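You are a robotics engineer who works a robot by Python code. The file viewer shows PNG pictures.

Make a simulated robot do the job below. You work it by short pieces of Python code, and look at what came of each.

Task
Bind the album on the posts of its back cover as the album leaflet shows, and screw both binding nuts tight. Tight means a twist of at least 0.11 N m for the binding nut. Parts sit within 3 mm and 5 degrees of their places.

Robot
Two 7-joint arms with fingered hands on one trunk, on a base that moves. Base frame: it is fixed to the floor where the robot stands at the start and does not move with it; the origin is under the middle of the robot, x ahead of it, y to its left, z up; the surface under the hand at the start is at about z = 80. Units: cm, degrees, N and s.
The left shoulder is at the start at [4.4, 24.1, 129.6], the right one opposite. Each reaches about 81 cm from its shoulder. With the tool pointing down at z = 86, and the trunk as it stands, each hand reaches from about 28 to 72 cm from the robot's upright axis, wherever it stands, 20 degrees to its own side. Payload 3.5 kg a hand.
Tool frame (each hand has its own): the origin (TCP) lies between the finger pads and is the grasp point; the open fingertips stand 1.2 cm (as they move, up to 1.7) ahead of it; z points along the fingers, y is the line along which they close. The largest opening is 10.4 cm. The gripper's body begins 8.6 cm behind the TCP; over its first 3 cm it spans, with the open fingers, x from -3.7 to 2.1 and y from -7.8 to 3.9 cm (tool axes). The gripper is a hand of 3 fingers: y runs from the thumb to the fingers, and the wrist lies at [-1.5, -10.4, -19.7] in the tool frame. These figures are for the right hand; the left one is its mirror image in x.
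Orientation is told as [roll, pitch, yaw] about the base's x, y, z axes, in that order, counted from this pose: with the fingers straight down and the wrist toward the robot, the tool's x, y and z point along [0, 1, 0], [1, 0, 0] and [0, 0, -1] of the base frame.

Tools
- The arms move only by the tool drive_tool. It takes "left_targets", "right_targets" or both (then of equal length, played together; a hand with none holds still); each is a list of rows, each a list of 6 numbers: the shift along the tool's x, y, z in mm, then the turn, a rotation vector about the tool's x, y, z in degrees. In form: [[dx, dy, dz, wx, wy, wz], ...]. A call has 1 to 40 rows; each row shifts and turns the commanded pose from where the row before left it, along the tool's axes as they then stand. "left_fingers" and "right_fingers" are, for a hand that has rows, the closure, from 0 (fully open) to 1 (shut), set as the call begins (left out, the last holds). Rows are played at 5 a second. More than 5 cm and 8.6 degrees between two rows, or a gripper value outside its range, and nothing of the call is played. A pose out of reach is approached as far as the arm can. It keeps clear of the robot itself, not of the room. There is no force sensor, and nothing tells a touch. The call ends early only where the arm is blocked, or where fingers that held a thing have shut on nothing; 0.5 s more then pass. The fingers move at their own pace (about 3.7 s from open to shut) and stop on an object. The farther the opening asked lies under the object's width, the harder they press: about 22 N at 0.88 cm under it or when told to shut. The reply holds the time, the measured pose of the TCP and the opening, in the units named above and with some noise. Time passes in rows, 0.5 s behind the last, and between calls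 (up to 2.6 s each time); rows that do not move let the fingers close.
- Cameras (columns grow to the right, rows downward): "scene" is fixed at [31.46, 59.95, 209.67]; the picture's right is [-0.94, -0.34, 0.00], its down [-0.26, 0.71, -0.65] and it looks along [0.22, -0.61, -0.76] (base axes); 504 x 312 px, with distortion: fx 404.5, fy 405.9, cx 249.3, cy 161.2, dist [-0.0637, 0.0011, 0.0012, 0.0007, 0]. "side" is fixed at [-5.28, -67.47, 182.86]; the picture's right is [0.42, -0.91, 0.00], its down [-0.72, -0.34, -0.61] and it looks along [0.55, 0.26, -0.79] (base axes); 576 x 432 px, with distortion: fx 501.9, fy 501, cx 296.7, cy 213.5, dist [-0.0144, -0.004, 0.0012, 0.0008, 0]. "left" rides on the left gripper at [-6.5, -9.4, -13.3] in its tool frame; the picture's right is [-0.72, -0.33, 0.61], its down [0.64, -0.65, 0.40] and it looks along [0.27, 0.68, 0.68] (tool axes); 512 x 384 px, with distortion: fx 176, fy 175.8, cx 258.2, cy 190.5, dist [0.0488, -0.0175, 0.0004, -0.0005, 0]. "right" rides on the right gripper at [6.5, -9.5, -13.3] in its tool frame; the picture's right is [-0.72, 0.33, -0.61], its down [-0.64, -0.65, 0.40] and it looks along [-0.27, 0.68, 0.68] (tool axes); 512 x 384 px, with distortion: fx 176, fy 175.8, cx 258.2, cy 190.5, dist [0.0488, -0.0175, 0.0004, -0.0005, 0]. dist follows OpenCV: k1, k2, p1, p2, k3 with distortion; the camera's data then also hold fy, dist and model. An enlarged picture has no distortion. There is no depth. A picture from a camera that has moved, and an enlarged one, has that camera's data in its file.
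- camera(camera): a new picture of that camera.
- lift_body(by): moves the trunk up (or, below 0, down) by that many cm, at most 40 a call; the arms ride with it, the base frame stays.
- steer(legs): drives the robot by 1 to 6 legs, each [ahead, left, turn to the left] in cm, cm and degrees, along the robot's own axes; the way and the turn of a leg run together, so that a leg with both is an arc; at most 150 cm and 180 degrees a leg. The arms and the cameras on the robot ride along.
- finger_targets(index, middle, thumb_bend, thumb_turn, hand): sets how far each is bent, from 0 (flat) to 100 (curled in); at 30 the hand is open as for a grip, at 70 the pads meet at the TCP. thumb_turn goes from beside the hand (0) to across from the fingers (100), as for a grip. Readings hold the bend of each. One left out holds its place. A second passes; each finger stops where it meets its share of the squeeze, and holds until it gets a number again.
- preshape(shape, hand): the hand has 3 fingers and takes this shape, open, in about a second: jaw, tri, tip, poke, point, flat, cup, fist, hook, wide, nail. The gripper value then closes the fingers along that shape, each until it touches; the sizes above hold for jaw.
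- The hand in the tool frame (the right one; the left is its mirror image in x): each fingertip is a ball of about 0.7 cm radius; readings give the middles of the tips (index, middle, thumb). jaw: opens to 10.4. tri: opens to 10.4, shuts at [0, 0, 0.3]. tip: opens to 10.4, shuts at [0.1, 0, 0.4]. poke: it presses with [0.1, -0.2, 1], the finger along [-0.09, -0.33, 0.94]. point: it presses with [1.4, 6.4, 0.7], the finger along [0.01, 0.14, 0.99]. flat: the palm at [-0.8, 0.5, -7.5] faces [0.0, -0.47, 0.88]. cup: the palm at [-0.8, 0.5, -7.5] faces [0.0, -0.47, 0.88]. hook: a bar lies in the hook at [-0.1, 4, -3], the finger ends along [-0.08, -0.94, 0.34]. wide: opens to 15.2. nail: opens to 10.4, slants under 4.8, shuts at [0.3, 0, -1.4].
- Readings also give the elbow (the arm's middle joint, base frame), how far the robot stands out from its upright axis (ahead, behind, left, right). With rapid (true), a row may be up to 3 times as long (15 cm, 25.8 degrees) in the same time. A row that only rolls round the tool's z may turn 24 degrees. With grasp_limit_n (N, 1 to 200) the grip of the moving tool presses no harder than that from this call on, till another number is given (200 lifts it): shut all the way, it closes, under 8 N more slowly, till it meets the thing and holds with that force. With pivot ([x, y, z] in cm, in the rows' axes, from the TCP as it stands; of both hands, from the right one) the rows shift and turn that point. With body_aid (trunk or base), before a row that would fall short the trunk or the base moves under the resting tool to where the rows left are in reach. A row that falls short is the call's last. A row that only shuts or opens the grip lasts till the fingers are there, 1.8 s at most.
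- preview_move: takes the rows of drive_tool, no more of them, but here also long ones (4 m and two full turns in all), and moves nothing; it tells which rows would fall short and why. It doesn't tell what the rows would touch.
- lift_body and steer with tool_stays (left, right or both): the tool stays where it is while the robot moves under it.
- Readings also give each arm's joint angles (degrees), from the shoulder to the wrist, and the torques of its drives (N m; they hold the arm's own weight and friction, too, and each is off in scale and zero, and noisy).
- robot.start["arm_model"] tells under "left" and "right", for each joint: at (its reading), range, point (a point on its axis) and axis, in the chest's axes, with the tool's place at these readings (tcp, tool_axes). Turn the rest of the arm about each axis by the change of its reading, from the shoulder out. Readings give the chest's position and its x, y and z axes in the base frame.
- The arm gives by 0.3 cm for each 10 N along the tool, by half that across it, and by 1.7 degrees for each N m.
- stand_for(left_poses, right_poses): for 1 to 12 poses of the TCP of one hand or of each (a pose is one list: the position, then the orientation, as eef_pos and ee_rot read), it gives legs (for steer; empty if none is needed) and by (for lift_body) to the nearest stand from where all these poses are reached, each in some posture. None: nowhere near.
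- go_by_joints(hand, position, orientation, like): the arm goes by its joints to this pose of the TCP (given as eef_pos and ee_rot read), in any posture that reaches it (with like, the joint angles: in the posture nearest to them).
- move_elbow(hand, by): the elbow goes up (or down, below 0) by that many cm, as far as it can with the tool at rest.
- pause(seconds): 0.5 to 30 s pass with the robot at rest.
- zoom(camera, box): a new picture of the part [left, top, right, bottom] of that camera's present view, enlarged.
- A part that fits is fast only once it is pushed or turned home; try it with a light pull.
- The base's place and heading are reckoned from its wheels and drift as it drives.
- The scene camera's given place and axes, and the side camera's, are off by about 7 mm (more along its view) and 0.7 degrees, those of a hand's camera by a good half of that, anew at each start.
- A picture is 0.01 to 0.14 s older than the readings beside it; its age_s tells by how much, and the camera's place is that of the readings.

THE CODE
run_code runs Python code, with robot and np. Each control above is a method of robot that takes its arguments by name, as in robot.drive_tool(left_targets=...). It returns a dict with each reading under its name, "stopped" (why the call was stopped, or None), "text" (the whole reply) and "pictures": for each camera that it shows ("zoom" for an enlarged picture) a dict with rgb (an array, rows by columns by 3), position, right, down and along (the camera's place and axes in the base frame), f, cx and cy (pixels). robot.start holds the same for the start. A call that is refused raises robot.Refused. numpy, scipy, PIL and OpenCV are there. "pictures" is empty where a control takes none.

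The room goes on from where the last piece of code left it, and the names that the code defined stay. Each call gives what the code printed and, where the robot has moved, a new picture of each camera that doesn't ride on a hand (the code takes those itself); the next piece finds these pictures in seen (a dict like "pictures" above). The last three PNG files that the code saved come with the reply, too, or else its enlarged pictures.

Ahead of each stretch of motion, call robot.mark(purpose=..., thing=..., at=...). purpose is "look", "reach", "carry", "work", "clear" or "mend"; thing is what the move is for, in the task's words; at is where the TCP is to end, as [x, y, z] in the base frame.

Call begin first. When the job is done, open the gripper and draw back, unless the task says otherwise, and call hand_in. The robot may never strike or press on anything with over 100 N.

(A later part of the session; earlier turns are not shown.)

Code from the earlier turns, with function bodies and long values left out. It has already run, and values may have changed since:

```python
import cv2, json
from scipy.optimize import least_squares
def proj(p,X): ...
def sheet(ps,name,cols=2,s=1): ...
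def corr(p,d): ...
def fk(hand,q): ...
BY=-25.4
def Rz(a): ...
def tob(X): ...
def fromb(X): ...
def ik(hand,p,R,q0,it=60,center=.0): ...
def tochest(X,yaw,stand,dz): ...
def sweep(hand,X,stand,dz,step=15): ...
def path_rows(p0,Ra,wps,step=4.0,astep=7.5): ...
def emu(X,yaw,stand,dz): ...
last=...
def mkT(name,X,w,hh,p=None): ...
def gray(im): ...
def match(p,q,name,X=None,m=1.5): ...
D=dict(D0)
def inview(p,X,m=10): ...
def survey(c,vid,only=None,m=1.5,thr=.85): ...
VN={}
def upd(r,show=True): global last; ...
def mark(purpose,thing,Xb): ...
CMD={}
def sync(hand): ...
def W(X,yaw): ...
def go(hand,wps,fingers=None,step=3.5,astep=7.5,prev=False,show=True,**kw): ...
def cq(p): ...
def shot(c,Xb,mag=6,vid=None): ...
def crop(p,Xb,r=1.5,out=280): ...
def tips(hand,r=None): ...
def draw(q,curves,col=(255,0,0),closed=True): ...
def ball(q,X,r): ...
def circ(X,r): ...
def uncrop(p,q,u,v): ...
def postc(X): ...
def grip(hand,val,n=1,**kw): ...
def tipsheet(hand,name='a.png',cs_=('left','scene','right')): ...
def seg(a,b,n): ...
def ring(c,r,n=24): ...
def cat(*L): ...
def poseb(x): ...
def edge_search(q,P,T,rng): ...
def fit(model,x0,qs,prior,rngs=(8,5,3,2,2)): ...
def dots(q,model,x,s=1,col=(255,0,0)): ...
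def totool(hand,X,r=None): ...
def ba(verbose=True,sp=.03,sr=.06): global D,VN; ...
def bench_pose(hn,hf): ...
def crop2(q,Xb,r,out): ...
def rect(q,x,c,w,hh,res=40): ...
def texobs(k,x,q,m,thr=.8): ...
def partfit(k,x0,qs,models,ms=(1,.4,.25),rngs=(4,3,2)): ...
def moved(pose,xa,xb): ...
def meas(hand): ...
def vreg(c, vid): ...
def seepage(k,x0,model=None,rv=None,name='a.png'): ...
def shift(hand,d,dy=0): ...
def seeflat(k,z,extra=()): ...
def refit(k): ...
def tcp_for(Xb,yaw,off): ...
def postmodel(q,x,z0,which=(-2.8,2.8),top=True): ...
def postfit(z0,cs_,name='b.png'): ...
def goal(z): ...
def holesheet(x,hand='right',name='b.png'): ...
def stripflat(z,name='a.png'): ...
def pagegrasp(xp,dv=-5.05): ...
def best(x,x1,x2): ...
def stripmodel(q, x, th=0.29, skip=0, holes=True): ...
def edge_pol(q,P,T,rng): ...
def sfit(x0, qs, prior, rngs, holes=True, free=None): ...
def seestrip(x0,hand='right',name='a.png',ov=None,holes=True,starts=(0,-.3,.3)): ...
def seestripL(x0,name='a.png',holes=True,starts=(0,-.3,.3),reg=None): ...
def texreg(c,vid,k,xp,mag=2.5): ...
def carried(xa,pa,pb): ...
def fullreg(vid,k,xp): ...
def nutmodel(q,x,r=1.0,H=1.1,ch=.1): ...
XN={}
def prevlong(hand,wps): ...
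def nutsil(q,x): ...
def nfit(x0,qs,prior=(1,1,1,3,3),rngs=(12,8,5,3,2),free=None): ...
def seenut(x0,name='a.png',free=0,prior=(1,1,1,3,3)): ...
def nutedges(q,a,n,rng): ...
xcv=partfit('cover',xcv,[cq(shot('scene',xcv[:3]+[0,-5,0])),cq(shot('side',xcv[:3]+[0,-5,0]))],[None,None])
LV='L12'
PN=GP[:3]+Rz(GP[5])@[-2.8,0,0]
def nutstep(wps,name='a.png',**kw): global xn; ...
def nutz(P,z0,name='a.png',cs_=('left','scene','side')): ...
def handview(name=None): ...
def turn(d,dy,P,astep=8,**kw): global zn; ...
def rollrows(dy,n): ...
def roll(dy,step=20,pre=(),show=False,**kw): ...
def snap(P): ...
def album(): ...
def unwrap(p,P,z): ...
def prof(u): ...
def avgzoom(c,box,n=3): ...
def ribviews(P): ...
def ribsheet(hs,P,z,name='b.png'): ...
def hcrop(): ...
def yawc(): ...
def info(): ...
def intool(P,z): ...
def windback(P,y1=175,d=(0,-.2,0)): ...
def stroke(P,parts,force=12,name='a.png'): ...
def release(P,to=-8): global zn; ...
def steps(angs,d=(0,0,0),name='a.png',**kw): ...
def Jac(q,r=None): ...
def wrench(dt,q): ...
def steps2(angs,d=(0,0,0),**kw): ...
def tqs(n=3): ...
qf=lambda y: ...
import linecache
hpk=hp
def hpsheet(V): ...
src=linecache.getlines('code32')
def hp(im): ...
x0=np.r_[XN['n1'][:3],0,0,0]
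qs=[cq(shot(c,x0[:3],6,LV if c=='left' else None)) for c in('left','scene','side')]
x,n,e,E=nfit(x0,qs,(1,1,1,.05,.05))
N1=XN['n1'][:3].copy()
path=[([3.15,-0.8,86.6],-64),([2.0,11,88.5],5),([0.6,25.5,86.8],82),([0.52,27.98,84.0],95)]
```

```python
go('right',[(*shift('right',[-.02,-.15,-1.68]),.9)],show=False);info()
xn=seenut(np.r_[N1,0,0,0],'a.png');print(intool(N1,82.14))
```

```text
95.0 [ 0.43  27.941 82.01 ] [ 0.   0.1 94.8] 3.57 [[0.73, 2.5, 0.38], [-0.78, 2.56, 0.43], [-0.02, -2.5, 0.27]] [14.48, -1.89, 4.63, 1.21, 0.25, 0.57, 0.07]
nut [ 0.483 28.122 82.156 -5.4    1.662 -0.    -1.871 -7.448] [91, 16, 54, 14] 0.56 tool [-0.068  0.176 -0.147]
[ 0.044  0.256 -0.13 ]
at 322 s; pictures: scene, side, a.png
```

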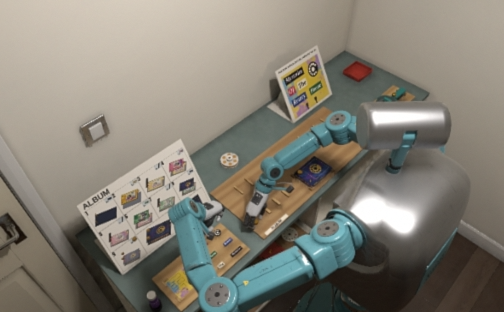

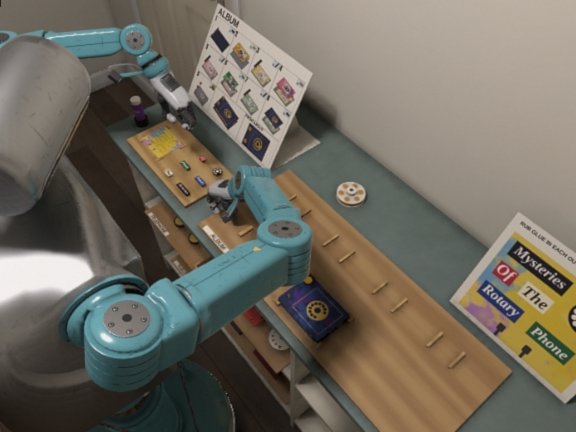

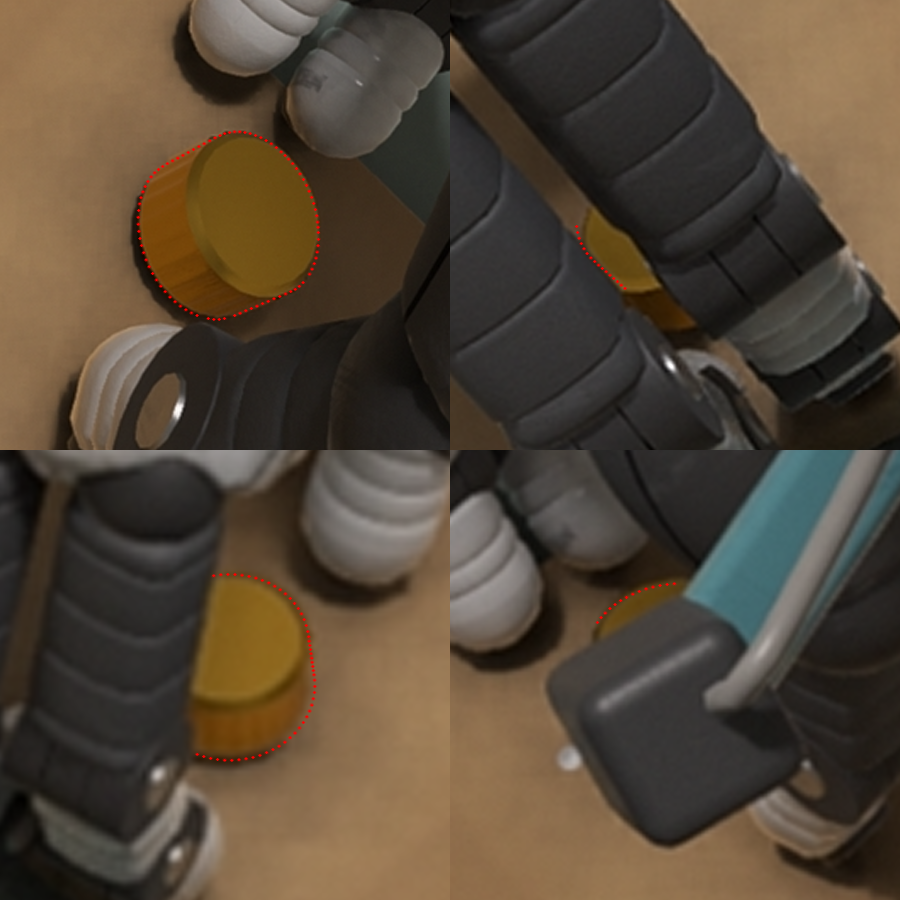

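```python
grip('right',1.,grasp_limit_n=7.5);info()
xn=seenut(np.r_[N1,0,0,0],'a.png')
Pm=np.array([0.3,-.65,83.5])
sheet([crop(shot(c,Pm,6,LV if c=='left' else None),Pm,5,500) for c in('left','scene','side')],'b.png',3)
```

```text
left b [ 1.906 46.398 97.89 ] [  0.    0.2 -75.4] gap 2.32 q [69.5, 74.7, -67.1, 103.0, 111.9, -64.9, -54.5] elb [-25.  67. 119.]
right b [ 0.452 27.918 82.02 ] [ 0.   0.1 94.8] gap 1.2 q [78.2, -1.3, -106.3, 66.9, 101.6, -36.2, -37.3] elb [ -8.  -6. 113.]
t 324.2 stopped None [14.12, -12.67, -26.2] [17.37, -14.44, 122.82]
[[0.94, 0.98, 0.44], [-0.73, 1.09, 0.46], [0.12, -1.68, 0.38]] [67.0, 67.0, 63.0, 100.0]
95.0 [ 0.452 27.918 82.02 ] [ 0.   0.1 94.8] 1.2 [[0.94, 0.98, 0.44], [-0.73, 1.09, 0.46], [0.12, -1.68, 0.38]] [13.48, -2.72, 5.1, 0.9, 0.35, 0.45, 0.07]
nut [ 0.27  27.958 82.182 -1.07  -0.067  0.     3.398  1.296] [51, 18, 23, 2] 0.42 tool [ 0.179  0.055 -0.162]
at 324 s; pictures: scene, side, a.png, b.png
```

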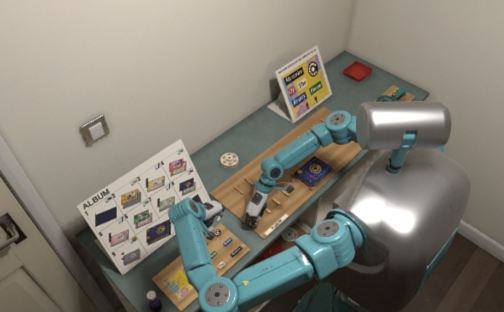

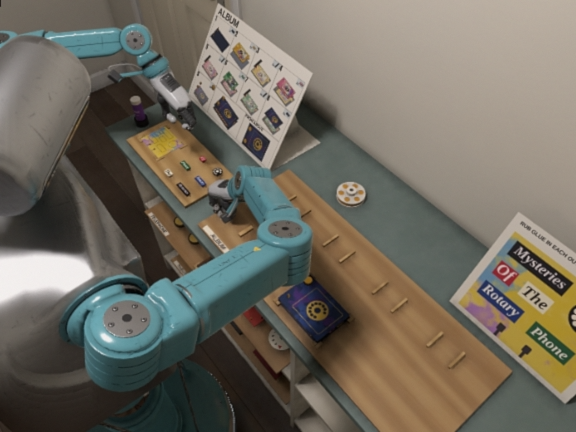

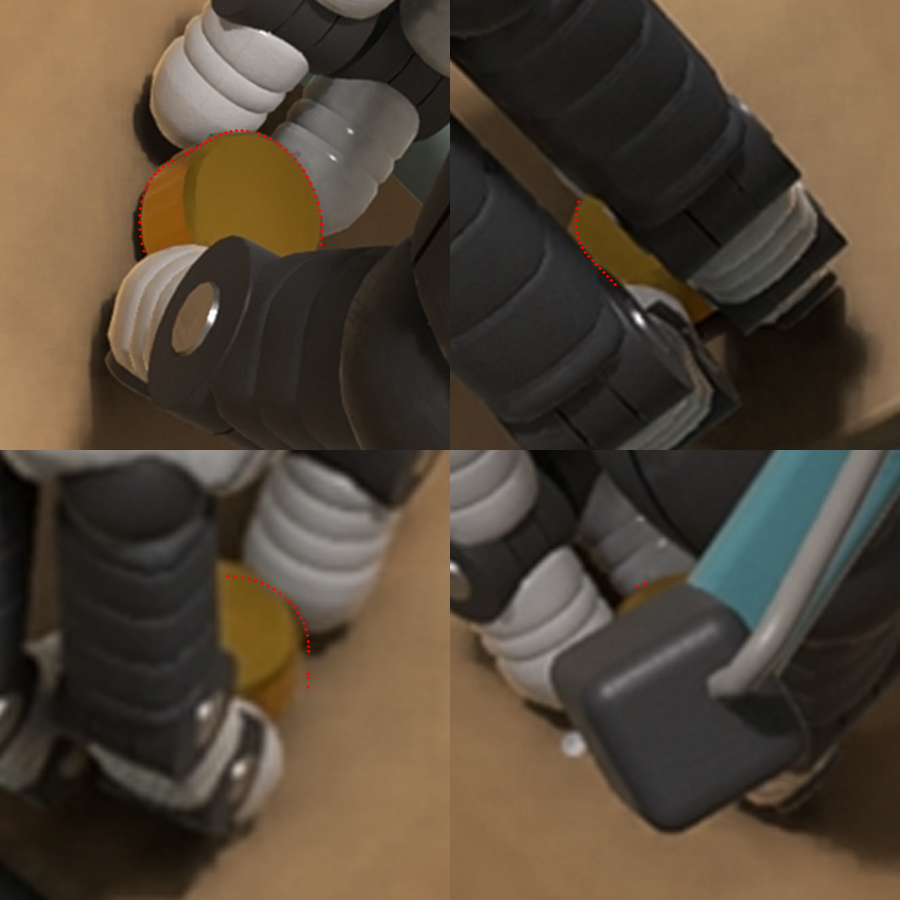

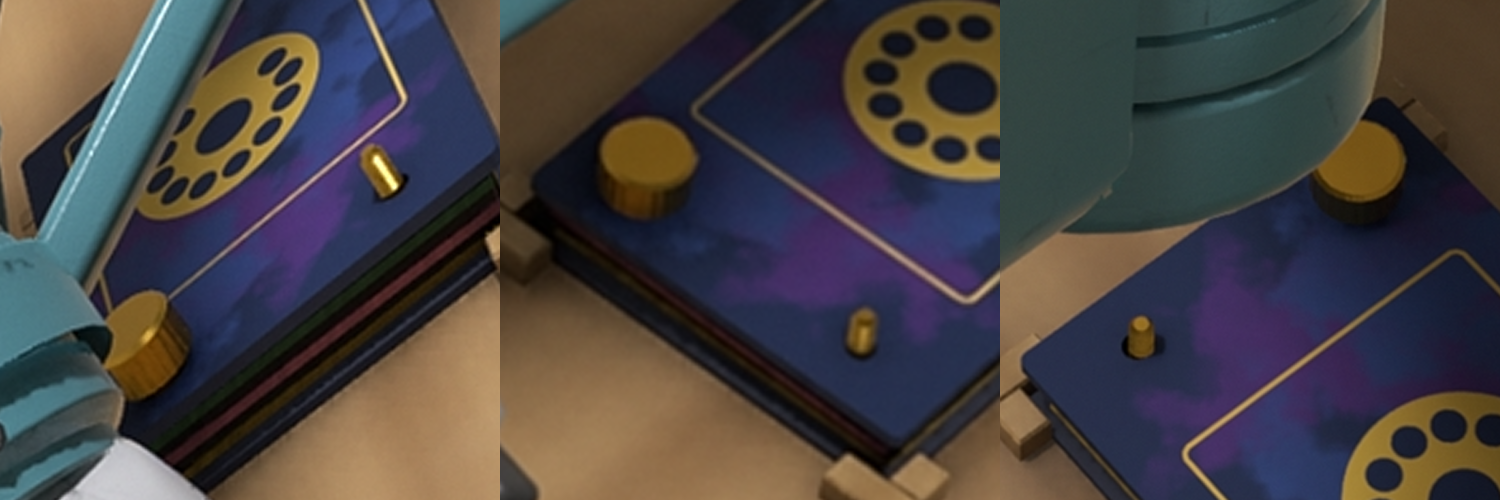

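```python
qs=[cq(shot(c,xcv[:3]+[0,-5,0])) for c in('scene','side')]
xc2=partfit('cover',xcv,qs,[None]*2);print(xc2,xcv)
def nearfit(cs_,name='b.png'):
    g=np.r_[PN,0,0,0];qs=[cq(shot(c,g[:3],6 if c!='right' else 4,v)) for c,v in cs_]
    ms=[postmodel(q,g,-.75,which=(0,),top=c in('side','right')) for q,(c,v) in zip(qs,cs_)]
    x,e,ok=fit(ms,g,qs,[.3,.3,.003,.01,.01,.01],(6,4,3,2,2));print('post',x,round(e,2),[float(o) for o in ok])
    sheet([dots(crop2(q,x[:3]-[0,0,.5],1.5,400),m,x) for q,m in zip(qs,ms)],name,len(qs));return x
g2=nearfit([('scene',None),('side',None)],'a.png')
g3=nearfit([('left',LV),('scene',None),('side',None)])
```

```text
cover tex [ 0.157 -0.636 82.924 -0.314 -0.068 -0.679] fin [ 0.16  -0.637 82.927 -0.299 -0.076 -0.695] n [10, 11] med 0.05 []
[ 0.16  -0.637 82.927 -0.299 -0.076 -0.695] [ 0.227 -0.668 82.941 -0.145 -0.096 -1.482]
post [-2.525 -0.647 83.854  0.    -0.     0.   ] 0.14 [1.0, 1.0]
post [-2.516 -0.642 83.854  0.    -0.     0.   ] 0.26 [0.96, 1.0, 1.0]
at 324 s; pictures: a.png, b.png
```

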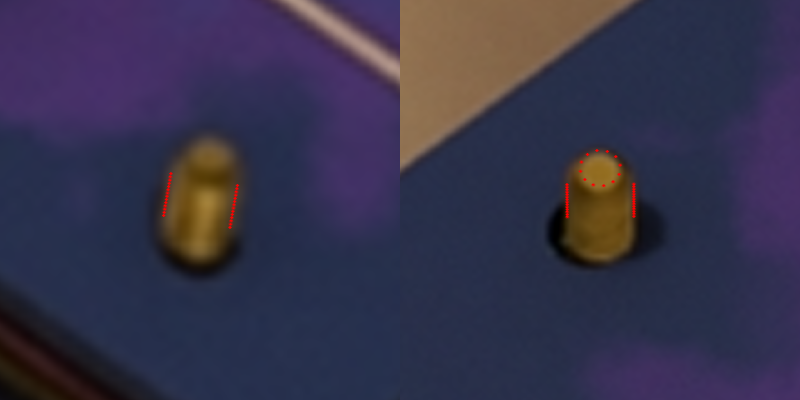

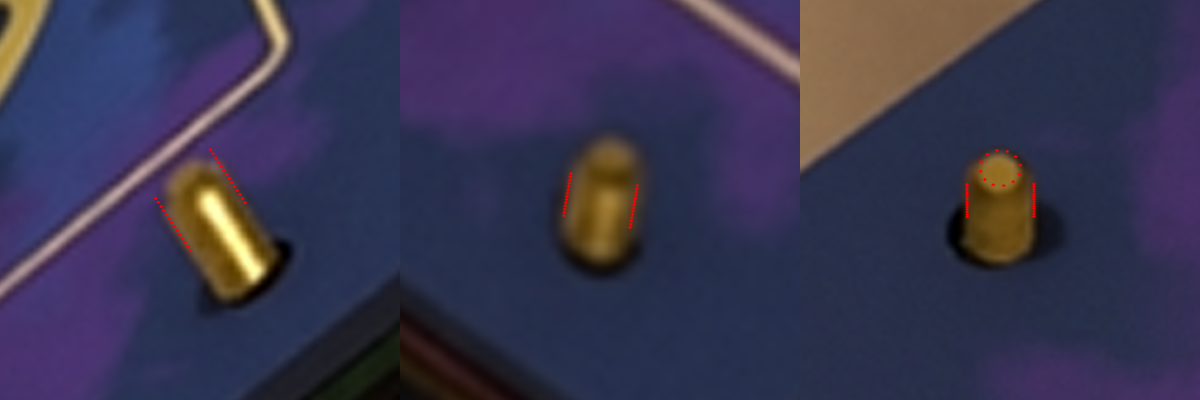

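```python
PN=g2[:3].copy();PCUR=PN.copy();xcv=xc2.copy()
mark('carry','binding nut',[-2.47,-0.57,84.4])
go('right',[(*shift('right',[0,0,1.6]),.8),([0.3,26,86.2],101,2),([-2.2,2.5,87.2],163),([-2.45,-0.6,85.9],170,1.5)],astep=8.4);info()
fullreg(LV,'cover',xcv)
m=meas('right');xn=seenut(np.r_[tob(m[0]+m[1]@[.1,0,-.14]),0,0,0],'a.png')
```

```text
left b [ 1.911 46.412 97.89 ] [  0.    0.2 -75.4] gap 2.32 q [69.5, 74.7, -67.0, 103.0, 111.9, -64.9, -54.4] elb [-25.  67. 119.]
right b [-2.352 -0.424 85.87 ] [ -0.1   0.  169.8] gap 1.15 q [82.3, 27.1, -101.0, 80.3, 113.2, -88.6, -120.7] elb [ -9. -21. 115.]
t 327.7 stopped None [14.12, -12.67, -26.2] [17.38, -14.43, 122.79]
170.0 [-2.352 -0.424 85.87 ] [ -0.1   0.  169.8] 1.15 [[0.94, 0.98, 0.44], [-0.87, 1.1, 0.46], [-0.04, -1.61, 0.33]] [13.75, -1.04, 5.01, 0.66, 0.62, -0.36, 0.01]
left L12 [('lab_m', 0.97), ('lab_l', 1.0), ('lab_r', 1.0)]
reg 4 [-0.017 -0.193  0.072  0.012 -0.009 -0.012]
nut [-2.381 -0.221 85.981 -0.313  0.983 -0.    -3.854 -7.755] [34, 46, 65, 18] 0.4 tool [-0.195  0.064 -0.111]
at 328 s; pictures: scene, side, a.png
```

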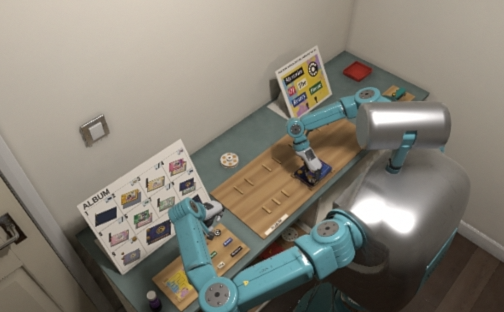

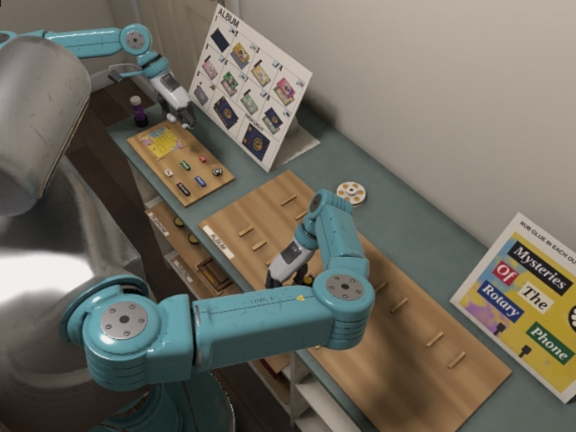

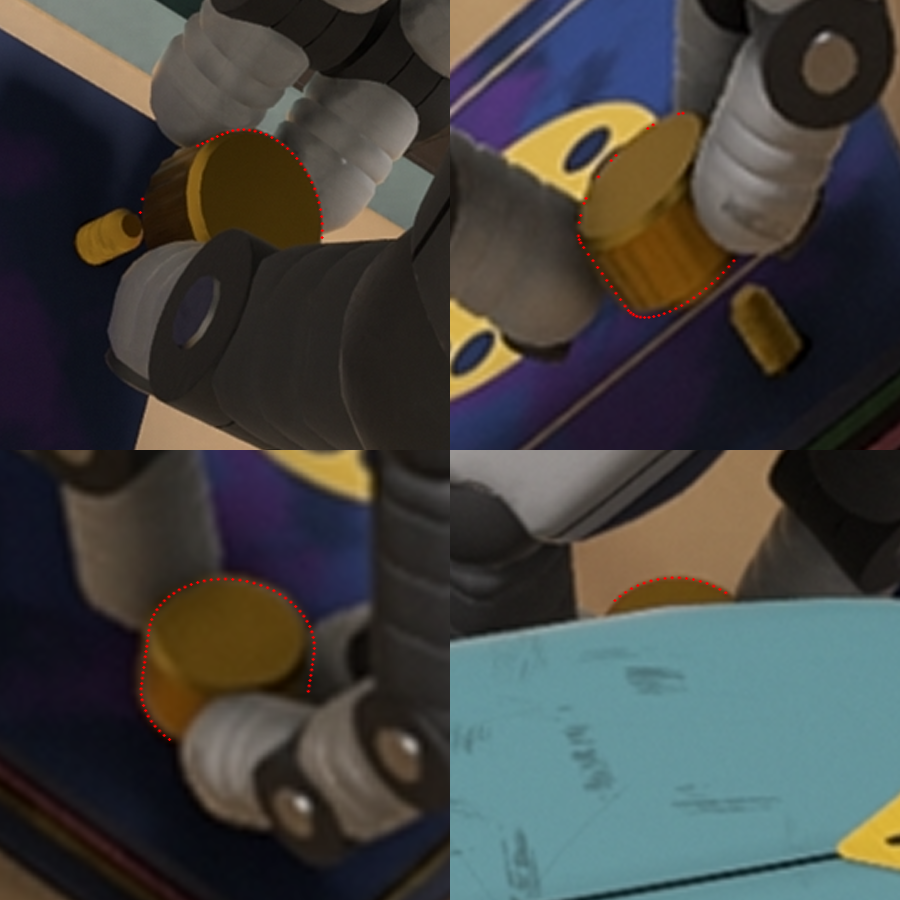

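```python
def regcam(c,vid,mag,thr=.7):
    VN.pop(vid,None);p=shot(c,xcv[:3]+[0,-4.5,0],mag,vid);t,R=poseb(xcv);d=np.zeros(6)
    for m in(.7,.3):
        ob=texobs('cover',xcv,corr(p,D[c]+d),m,thr)
        if not ob: print('none');return
        P=np.array([o[0] for o in ob])@R.T+t;U=np.array([o[1] for o in ob])
        s=least_squares(lambda d:np.concatenate([(proj(corr(p,D[c]+d),P)-U).ravel()/.3,d/[.07,.07,.07,.1,.1,.1]]),d,loss='cauchy');d=s.x
    VN[vid]=d;print('reg',c,len(ob),d,np.median(np.abs(s.fun[:-6])).round(2))
regcam('left',LV,6);regcam('right','RV',2)
def ov(x,name='a.png',cs_=(('right','RV',5),('left',LV,6),('scene',None,6),('side',None,6)),r=2.3,dz=1.2):
    ims=[]
    for c,v,mg in cs_:
        q=cq(shot(c,x[:3],mg,v));cr=crop2(q,x[:3]-[0,0,dz],r,560);im=np.clip(np.asarray(cr['rgb'])*1.9,0,255).astype(np.uint8).copy()
        t,R=poseb(x);P,n=nutsil(q,x)
        for u in proj(cr,P@R.T+t)[::2]: cv2.circle(im,(int(round(u[0])),int(round(u[1]))),1,(255,0,0),-1)
        g=np.r_[PN,0,0,0];t,R=poseb(g)
        for u in proj(cr,postmodel(q,g,-.9,which=(0,))[0]@R.T+t): cv2.circle(im,(int(round(u[0])),int(round(u[1]))),1,(0,255,0),-1)
        ims.append(im)
    sheet(ims,name,2)
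qs=[cq(shot('right',xn[:3],5,'RV')),cq(shot('left',xn[:3],6,LV)),cq(shot('scene',xn[:3])),cq(shot('side',xn[:3]))]
x,n,e,E=nfit(np.r_[tob(m[0]+m[1]@[0,0,-.14]),0,0,0],qs,(1,1,1,.5,.5),(10,6,4,3,2));print(x,n,e,totool('right',fromb(x[:3])))
ov(x[:6])
```

```text
reg left 4 [-0.018 -0.036 -0.006  0.095 -0.013 -0.013] 0.38
reg right 9 [ 0.062  0.149 -0.02  -0.065  0.027  0.036] 0.18
[-2.374 -0.226 85.974 -0.031  0.035 -0.     0.     0.   ] [37, 43, 65, 18] 0.2965919097239714 [-0.191  0.057 -0.103]
at 328 s; pictures: a.png
```

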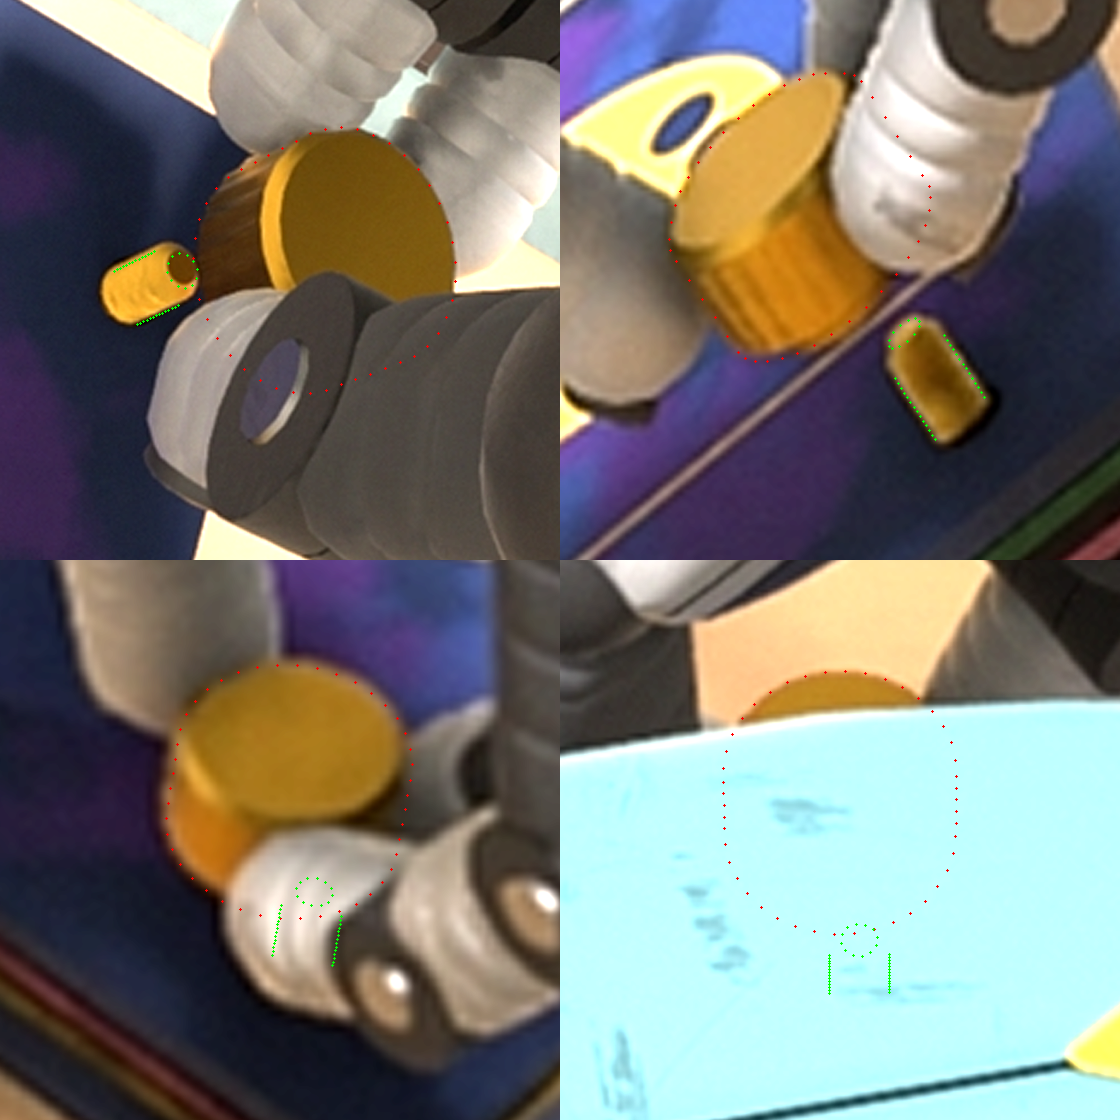

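```python
xn=x[:6].copy()
def nutnow(x0,name='a.png',pr=(1,1,1,.5,.5),r=2.0,dz=.9):
    regcam('left',LV,6);regcam('right','RV',2)
    qs=[cq(shot('right',x0[:3],5,'RV')),cq(shot('left',x0[:3],6,LV)),cq(shot('scene',x0[:3])),cq(shot('side',x0[:3]))]
    x,n,e,E=nfit(np.r_[x0[:3],0,0,0],qs,pr,(12,8,5,3,2));print('nut',x[:5],n,round(e,2),'rel',x[:2]-PCUR[:2],'tool',totool('right',fromb(x[:3])))
    ov(x[:6],name,r=r,dz=dz);return x[:6]
def nstep(d,dy=0,step=1,**kw):
    global xn
    m0=meas('right');go('right',[(*shift('right',d,dy),step)],show=False,astep=8.4,**kw);info()
    xn=nutnow(np.r_[xn[:3]+tob(meas('right')[0])-tob(m0[0]),0,0,0])
nstep([-.15,-.42,-.7],-2)
```

```text
168.0 [-2.613 -0.714 85.13 ] [  0.    0.1 167.8] 1.15 [[0.94, 0.98, 0.44], [-0.87, 1.1, 0.46], [-0.04, -1.61, 0.33]] [13.57, 0.09, 4.66, 0.54, 0.51, -0.26, 0.0]
reg left 3 [-0.003 -0.007 -0.011  0.109 -0.023 -0.008] 0.2
reg right 8 [-0.049  0.109 -0.12  -0.034 -0.012  0.009] 0.21
nut [-2.567 -0.615 85.224 -0.169  0.105] [39, 43, 64, 21] 0.39 rel [-0.043  0.032] tool [-0.106 -0.023 -0.094]
at 328 s; pictures: scene, side, a.png
```

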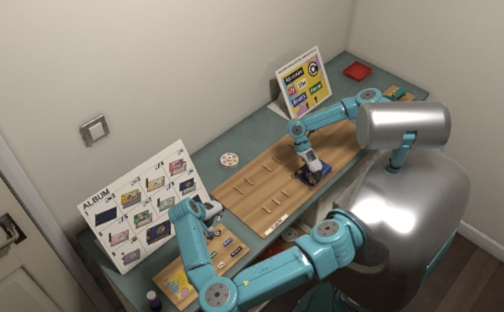

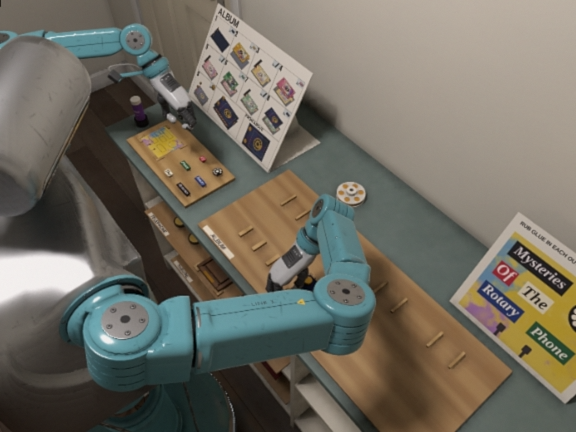

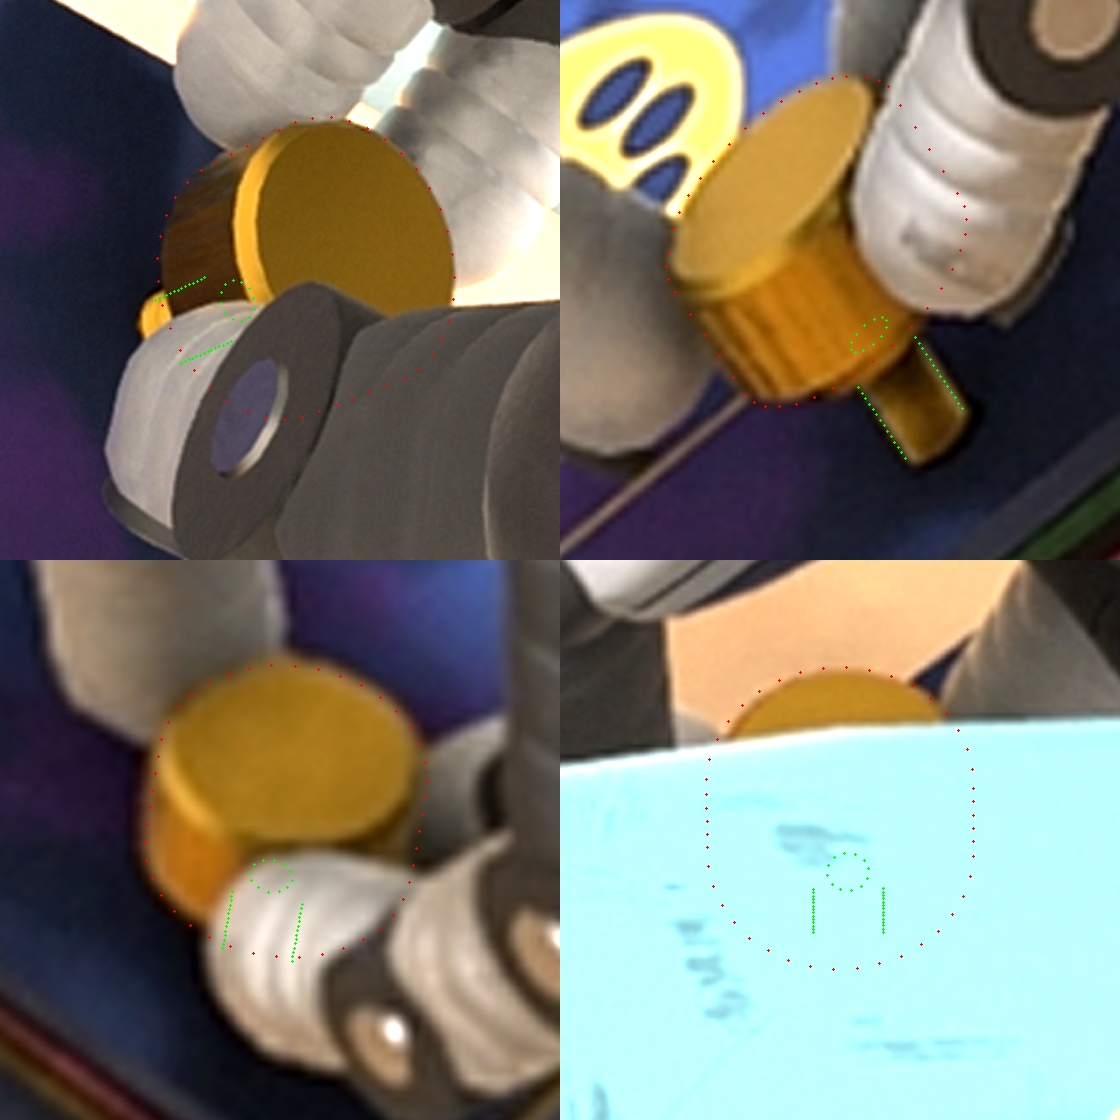

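```python
nstep([.04,-.01,-.72],0,.25)
```

```text
168.0 [-2.68  -0.735 84.35 ] [  0.    0.1 167.8] 1.15 [[0.86, 0.92, 0.45], [-0.87, 1.1, 0.46], [-0.04, -1.61, 0.33]] [13.06, -0.42, 3.87, 1.12, 0.39, -0.2, 0.1]
reg left 3 [-0.012 -0.021 -0.002  0.097 -0.021  0.004] 0.18
reg right 9 [ 0.035  0.074 -0.169 -0.007  0.002 -0.   ] 0.21
nut [-2.555 -0.653 84.52  -0.048  0.013] [37, 57, 65, 6] 0.37 rel [-0.03  -0.006] tool [-0.107 -0.105 -0.17 ]
at 329 s; pictures: scene, side, a.png
```

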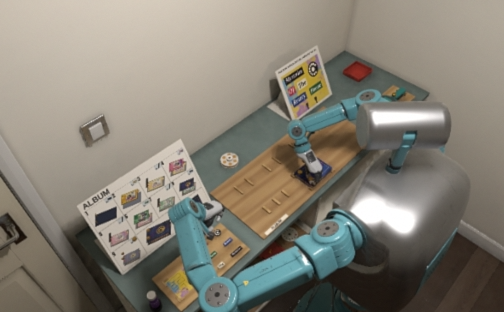

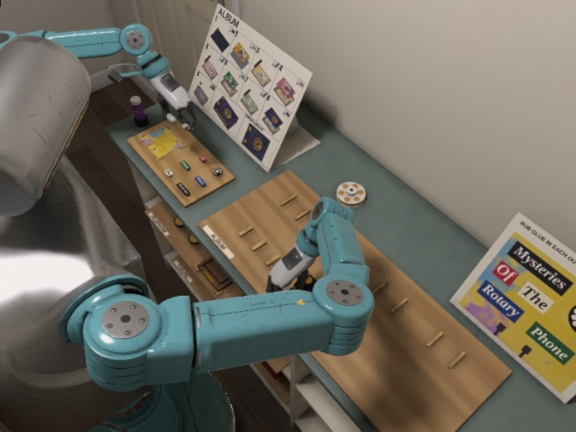

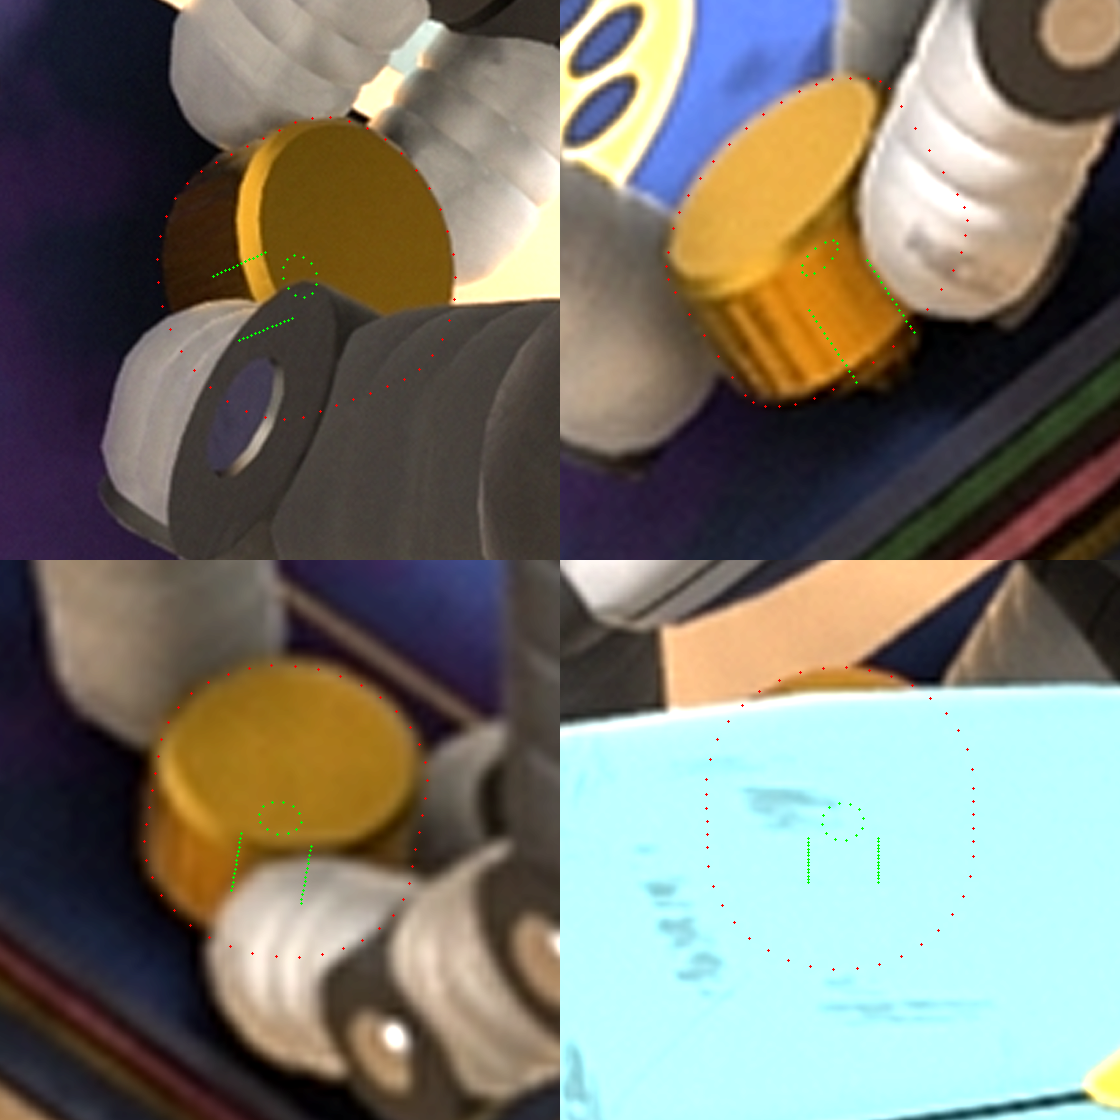

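```python
LOG=[]
def info():
    LOG.append(dict(y=yawc(),q=last['right_joint angles'],t=last['right_joint torques'],tips=last['right_fingertips'],p=tob(last['right_eef_pos']),c=tob(CMD['right'][0]),gap=last['right_finger_gap'],rot=np.array(last['right_ee_rot'])-[0,0,BY],r={k:last[k] for k in('chest axes','chest position')}))
    L=LOG[-1];print(round(L['y'],1),L['p'].round(2),'cmd',L['c'].round(2),L['rot'],L['gap'],L['tips'],L['t'])
mark('work','binding nut',[-2.52,-0.65,84.25])
go('right',[(*shift('right',[.04,.08,-.1],-16),1),(*shift('right',[0,.1,-.03],-57),1)],fingers=1.,grasp_limit_n=12,astep=8.4,show=False);info()
TOT=73
xn=nutnow(np.r_[PN[:2],84.5,0,0,0])
```

```text
111.0 [-2.74 -0.71 84.3 ] cmd [-2.56 -0.93 84.45] [ -0.1  -0.1 110.7] 1.09 [[0.83, 0.89, 0.4], [-0.82, 1.18, 0.39], [-0.05, -1.58, 0.13]] [11.54, 1.23, 3.99, 1.3, 0.23, 0.2, 0.08]
reg left 4 [ 0.004 -0.114 -0.018  0.034 -0.006 -0.056] 0.24
reg right 8 [ 0.005  0.178  0.009  0.004 -0.03  -0.022] 0.26
nut [-2.556 -0.686 84.522  0.19   0.01 ] [29, 19, 4, 45] 0.48 rel [-0.031 -0.039] tool [-0.178 -0.044 -0.222]
at 331 s; pictures: scene, side, a.png
```

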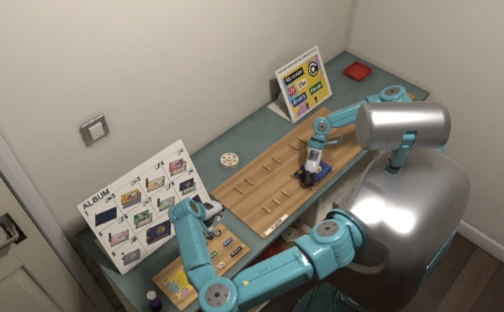

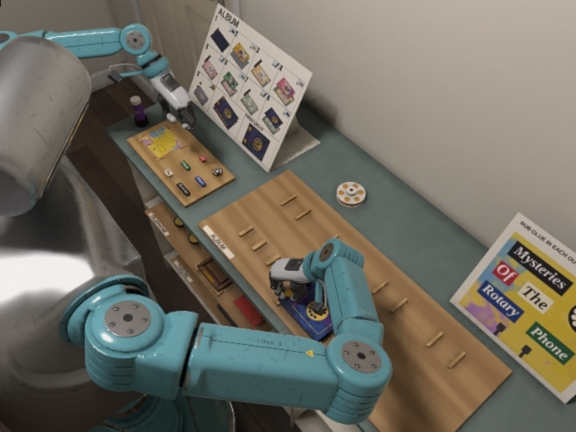

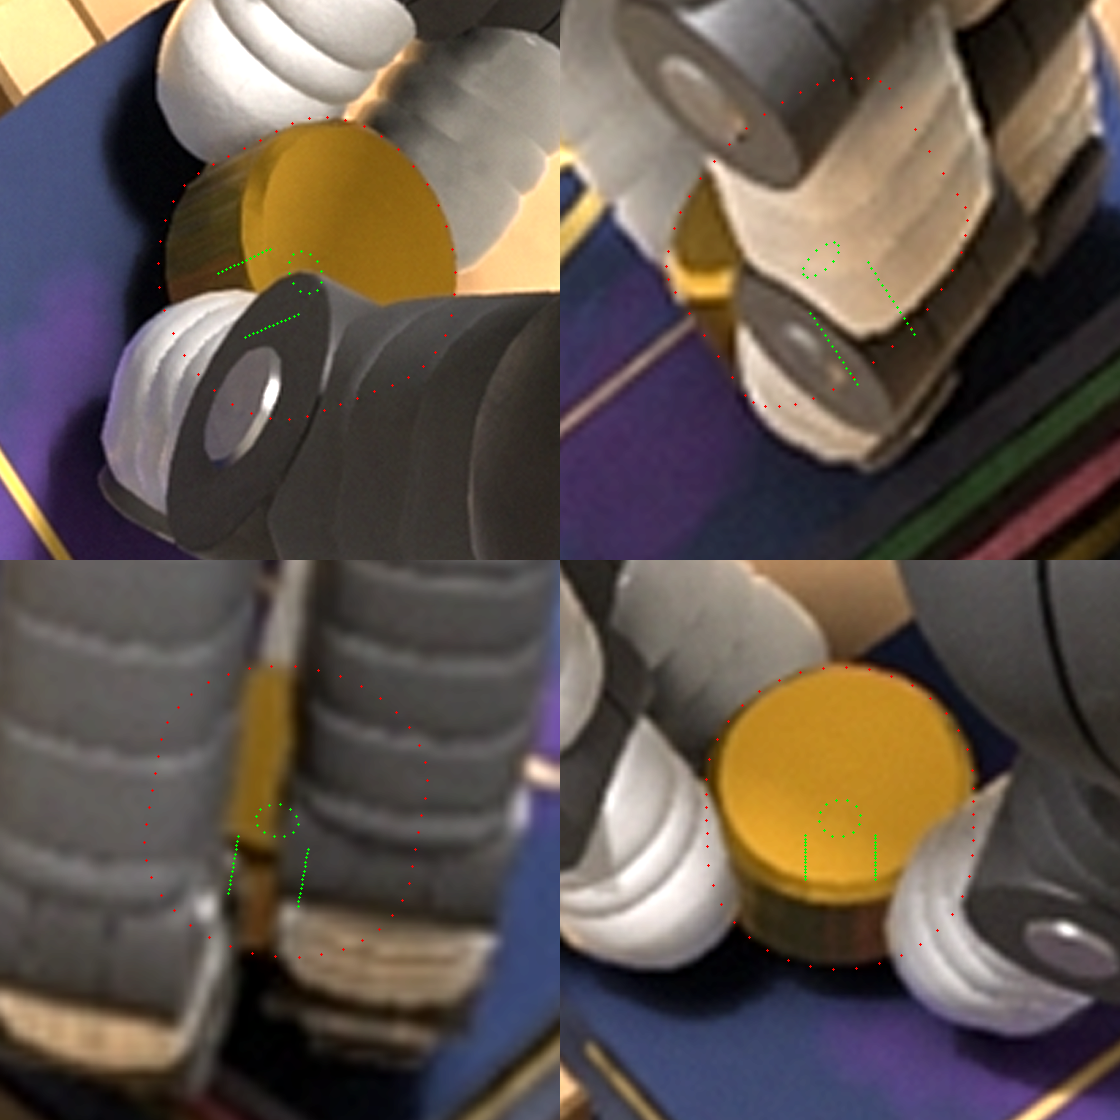

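```python
go('right',[([-2.5,-.82,84.44],55,1),([-2.48,-.69,84.42],0,1)],astep=8.4,show=False);info();H=[hcrop()]
go('right',[([-2.49,-.62,84.41],-52.5,1)],astep=8.4,show=False);info();H.append(hcrop())
TOT=168+52.5
xn=nutnow(np.r_[PN[:2],84.48,0,0,0]);sheet(H+[hpk(h,(40,80,190,280),1.9) for h in H],'b.png',4)
```

```text
0.0 [-2.51 -0.47 84.45] cmd [-2.48 -0.69 84.42] [ 0.1 -0.1 -0.4] 1.05 [[0.89, 0.93, 0.46], [-0.86, 1.13, 0.35], [-0.01, -1.42, 0.21]] [8.0, 2.26, 3.67, 3.29, -0.07, -0.13, -0.01]
-52.5 [-2.39 -0.61 84.27] cmd [-2.49 -0.62 84.41] [  0.4  -0.4 -53.1] 0.97 [[0.89, 0.93, 0.46], [-0.86, 1.13, 0.35], [0.06, -1.4, 0.22]] [8.42, -0.8, 2.46, 2.58, 0.68, -0.56, -0.12]
reg left 2 [-0.004 -0.015 -0.003  0.035  0.009  0.009] 0.15
none
nut [-2.597 -0.926 84.315  0.056 -0.016] [42, 39, 0, 0] 0.43 rel [-0.073 -0.28 ] tool [-0.36   0.129 -0.047]
at 336 s; pictures: scene, side, a.png, b.png
```

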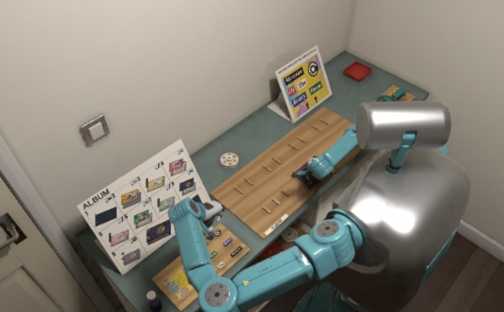

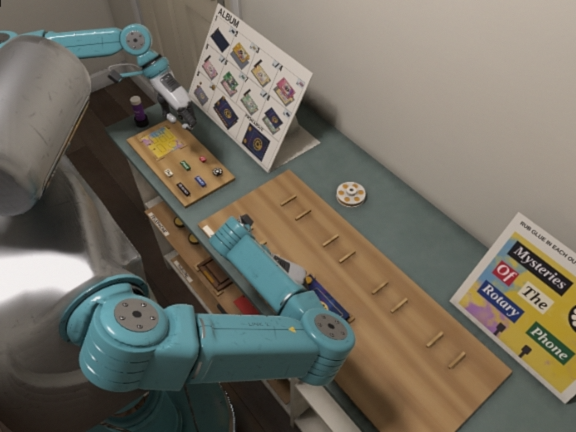

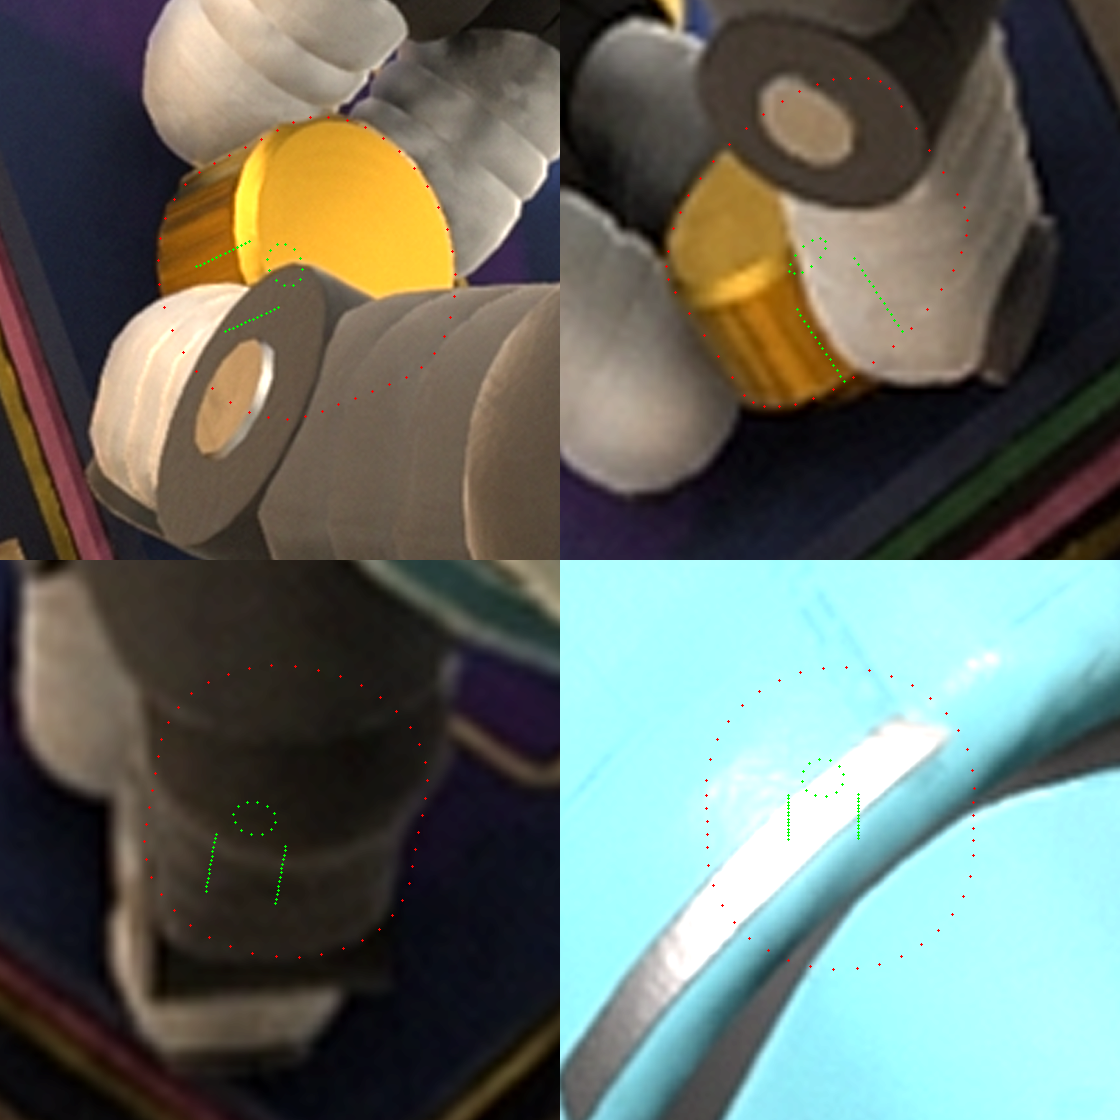

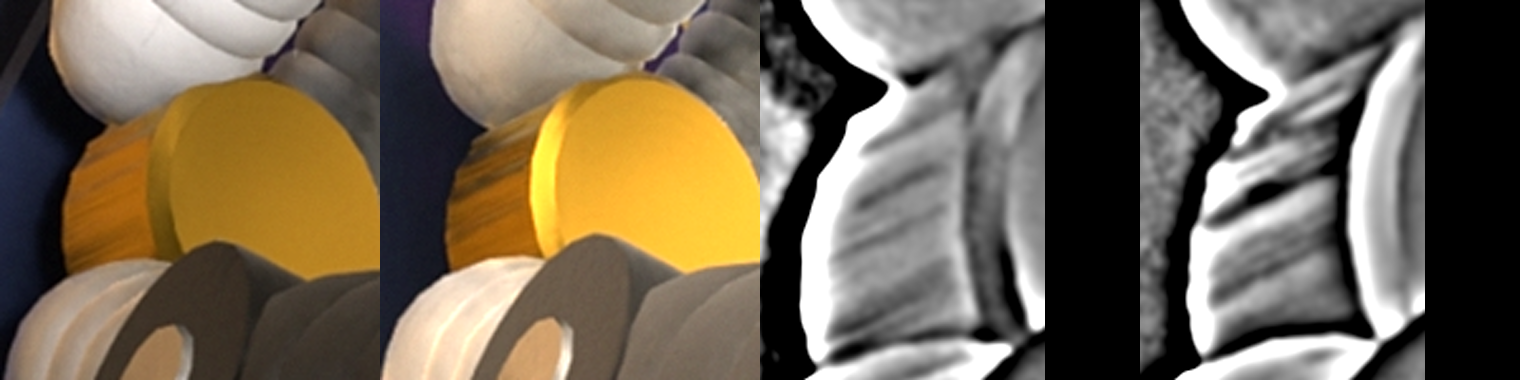

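```python
def rewind(to=175,tgt=(-2.5,-.95,84.4),fing=.69):
    upd(robot.drive_tool(right_targets=[[0]*6],right_fingers=fing),False);info()
    windback(PCUR,to,np.array(tgt)-tob(CMD['right'][0]));info()
rewind()
xn=nutnow(np.r_[PN[:2],84.48,0,0,0])
```

```text
-52.5 [-2.66 -0.58 84.21] cmd [-2.49 -0.62 84.41] [ -0.1   0.  -52.9] 3.47 [[0.88, 2.48, 0.41], [-0.72, 2.39, 0.33], [-0.04, -2.38, 0.28]] [11.49, -0.12, 4.19, 2.23, -0.28, -0.24, -0.02]
175.0 [-2.54 -0.33 84.27] cmd [-2.5  -0.95 84.4 ] [-0.3 -0.2 73. ] 3.47 [[0.81, 2.32, 0.45], [-0.85, 2.34, 0.32], [-0.04, -2.38, 0.28]] [12.49, -2.0, 3.84, 0.43, 0.2, 0.63, 0.03]
reg left 1 [-0.008 -0.018 -0.01   0.105 -0.017 -0.01 ] 0.04
reg right 5 [-0.006 -0.083  0.055  0.018  0.009  0.017] 0.12
nut [-2.529 -0.655 84.435  0.027 -0.037] [49, 16, 79, 1] 0.34 rel [-0.004 -0.009] tool [-0.11  -0.31  -0.166]
at 340 s; pictures: scene, side, a.png
```

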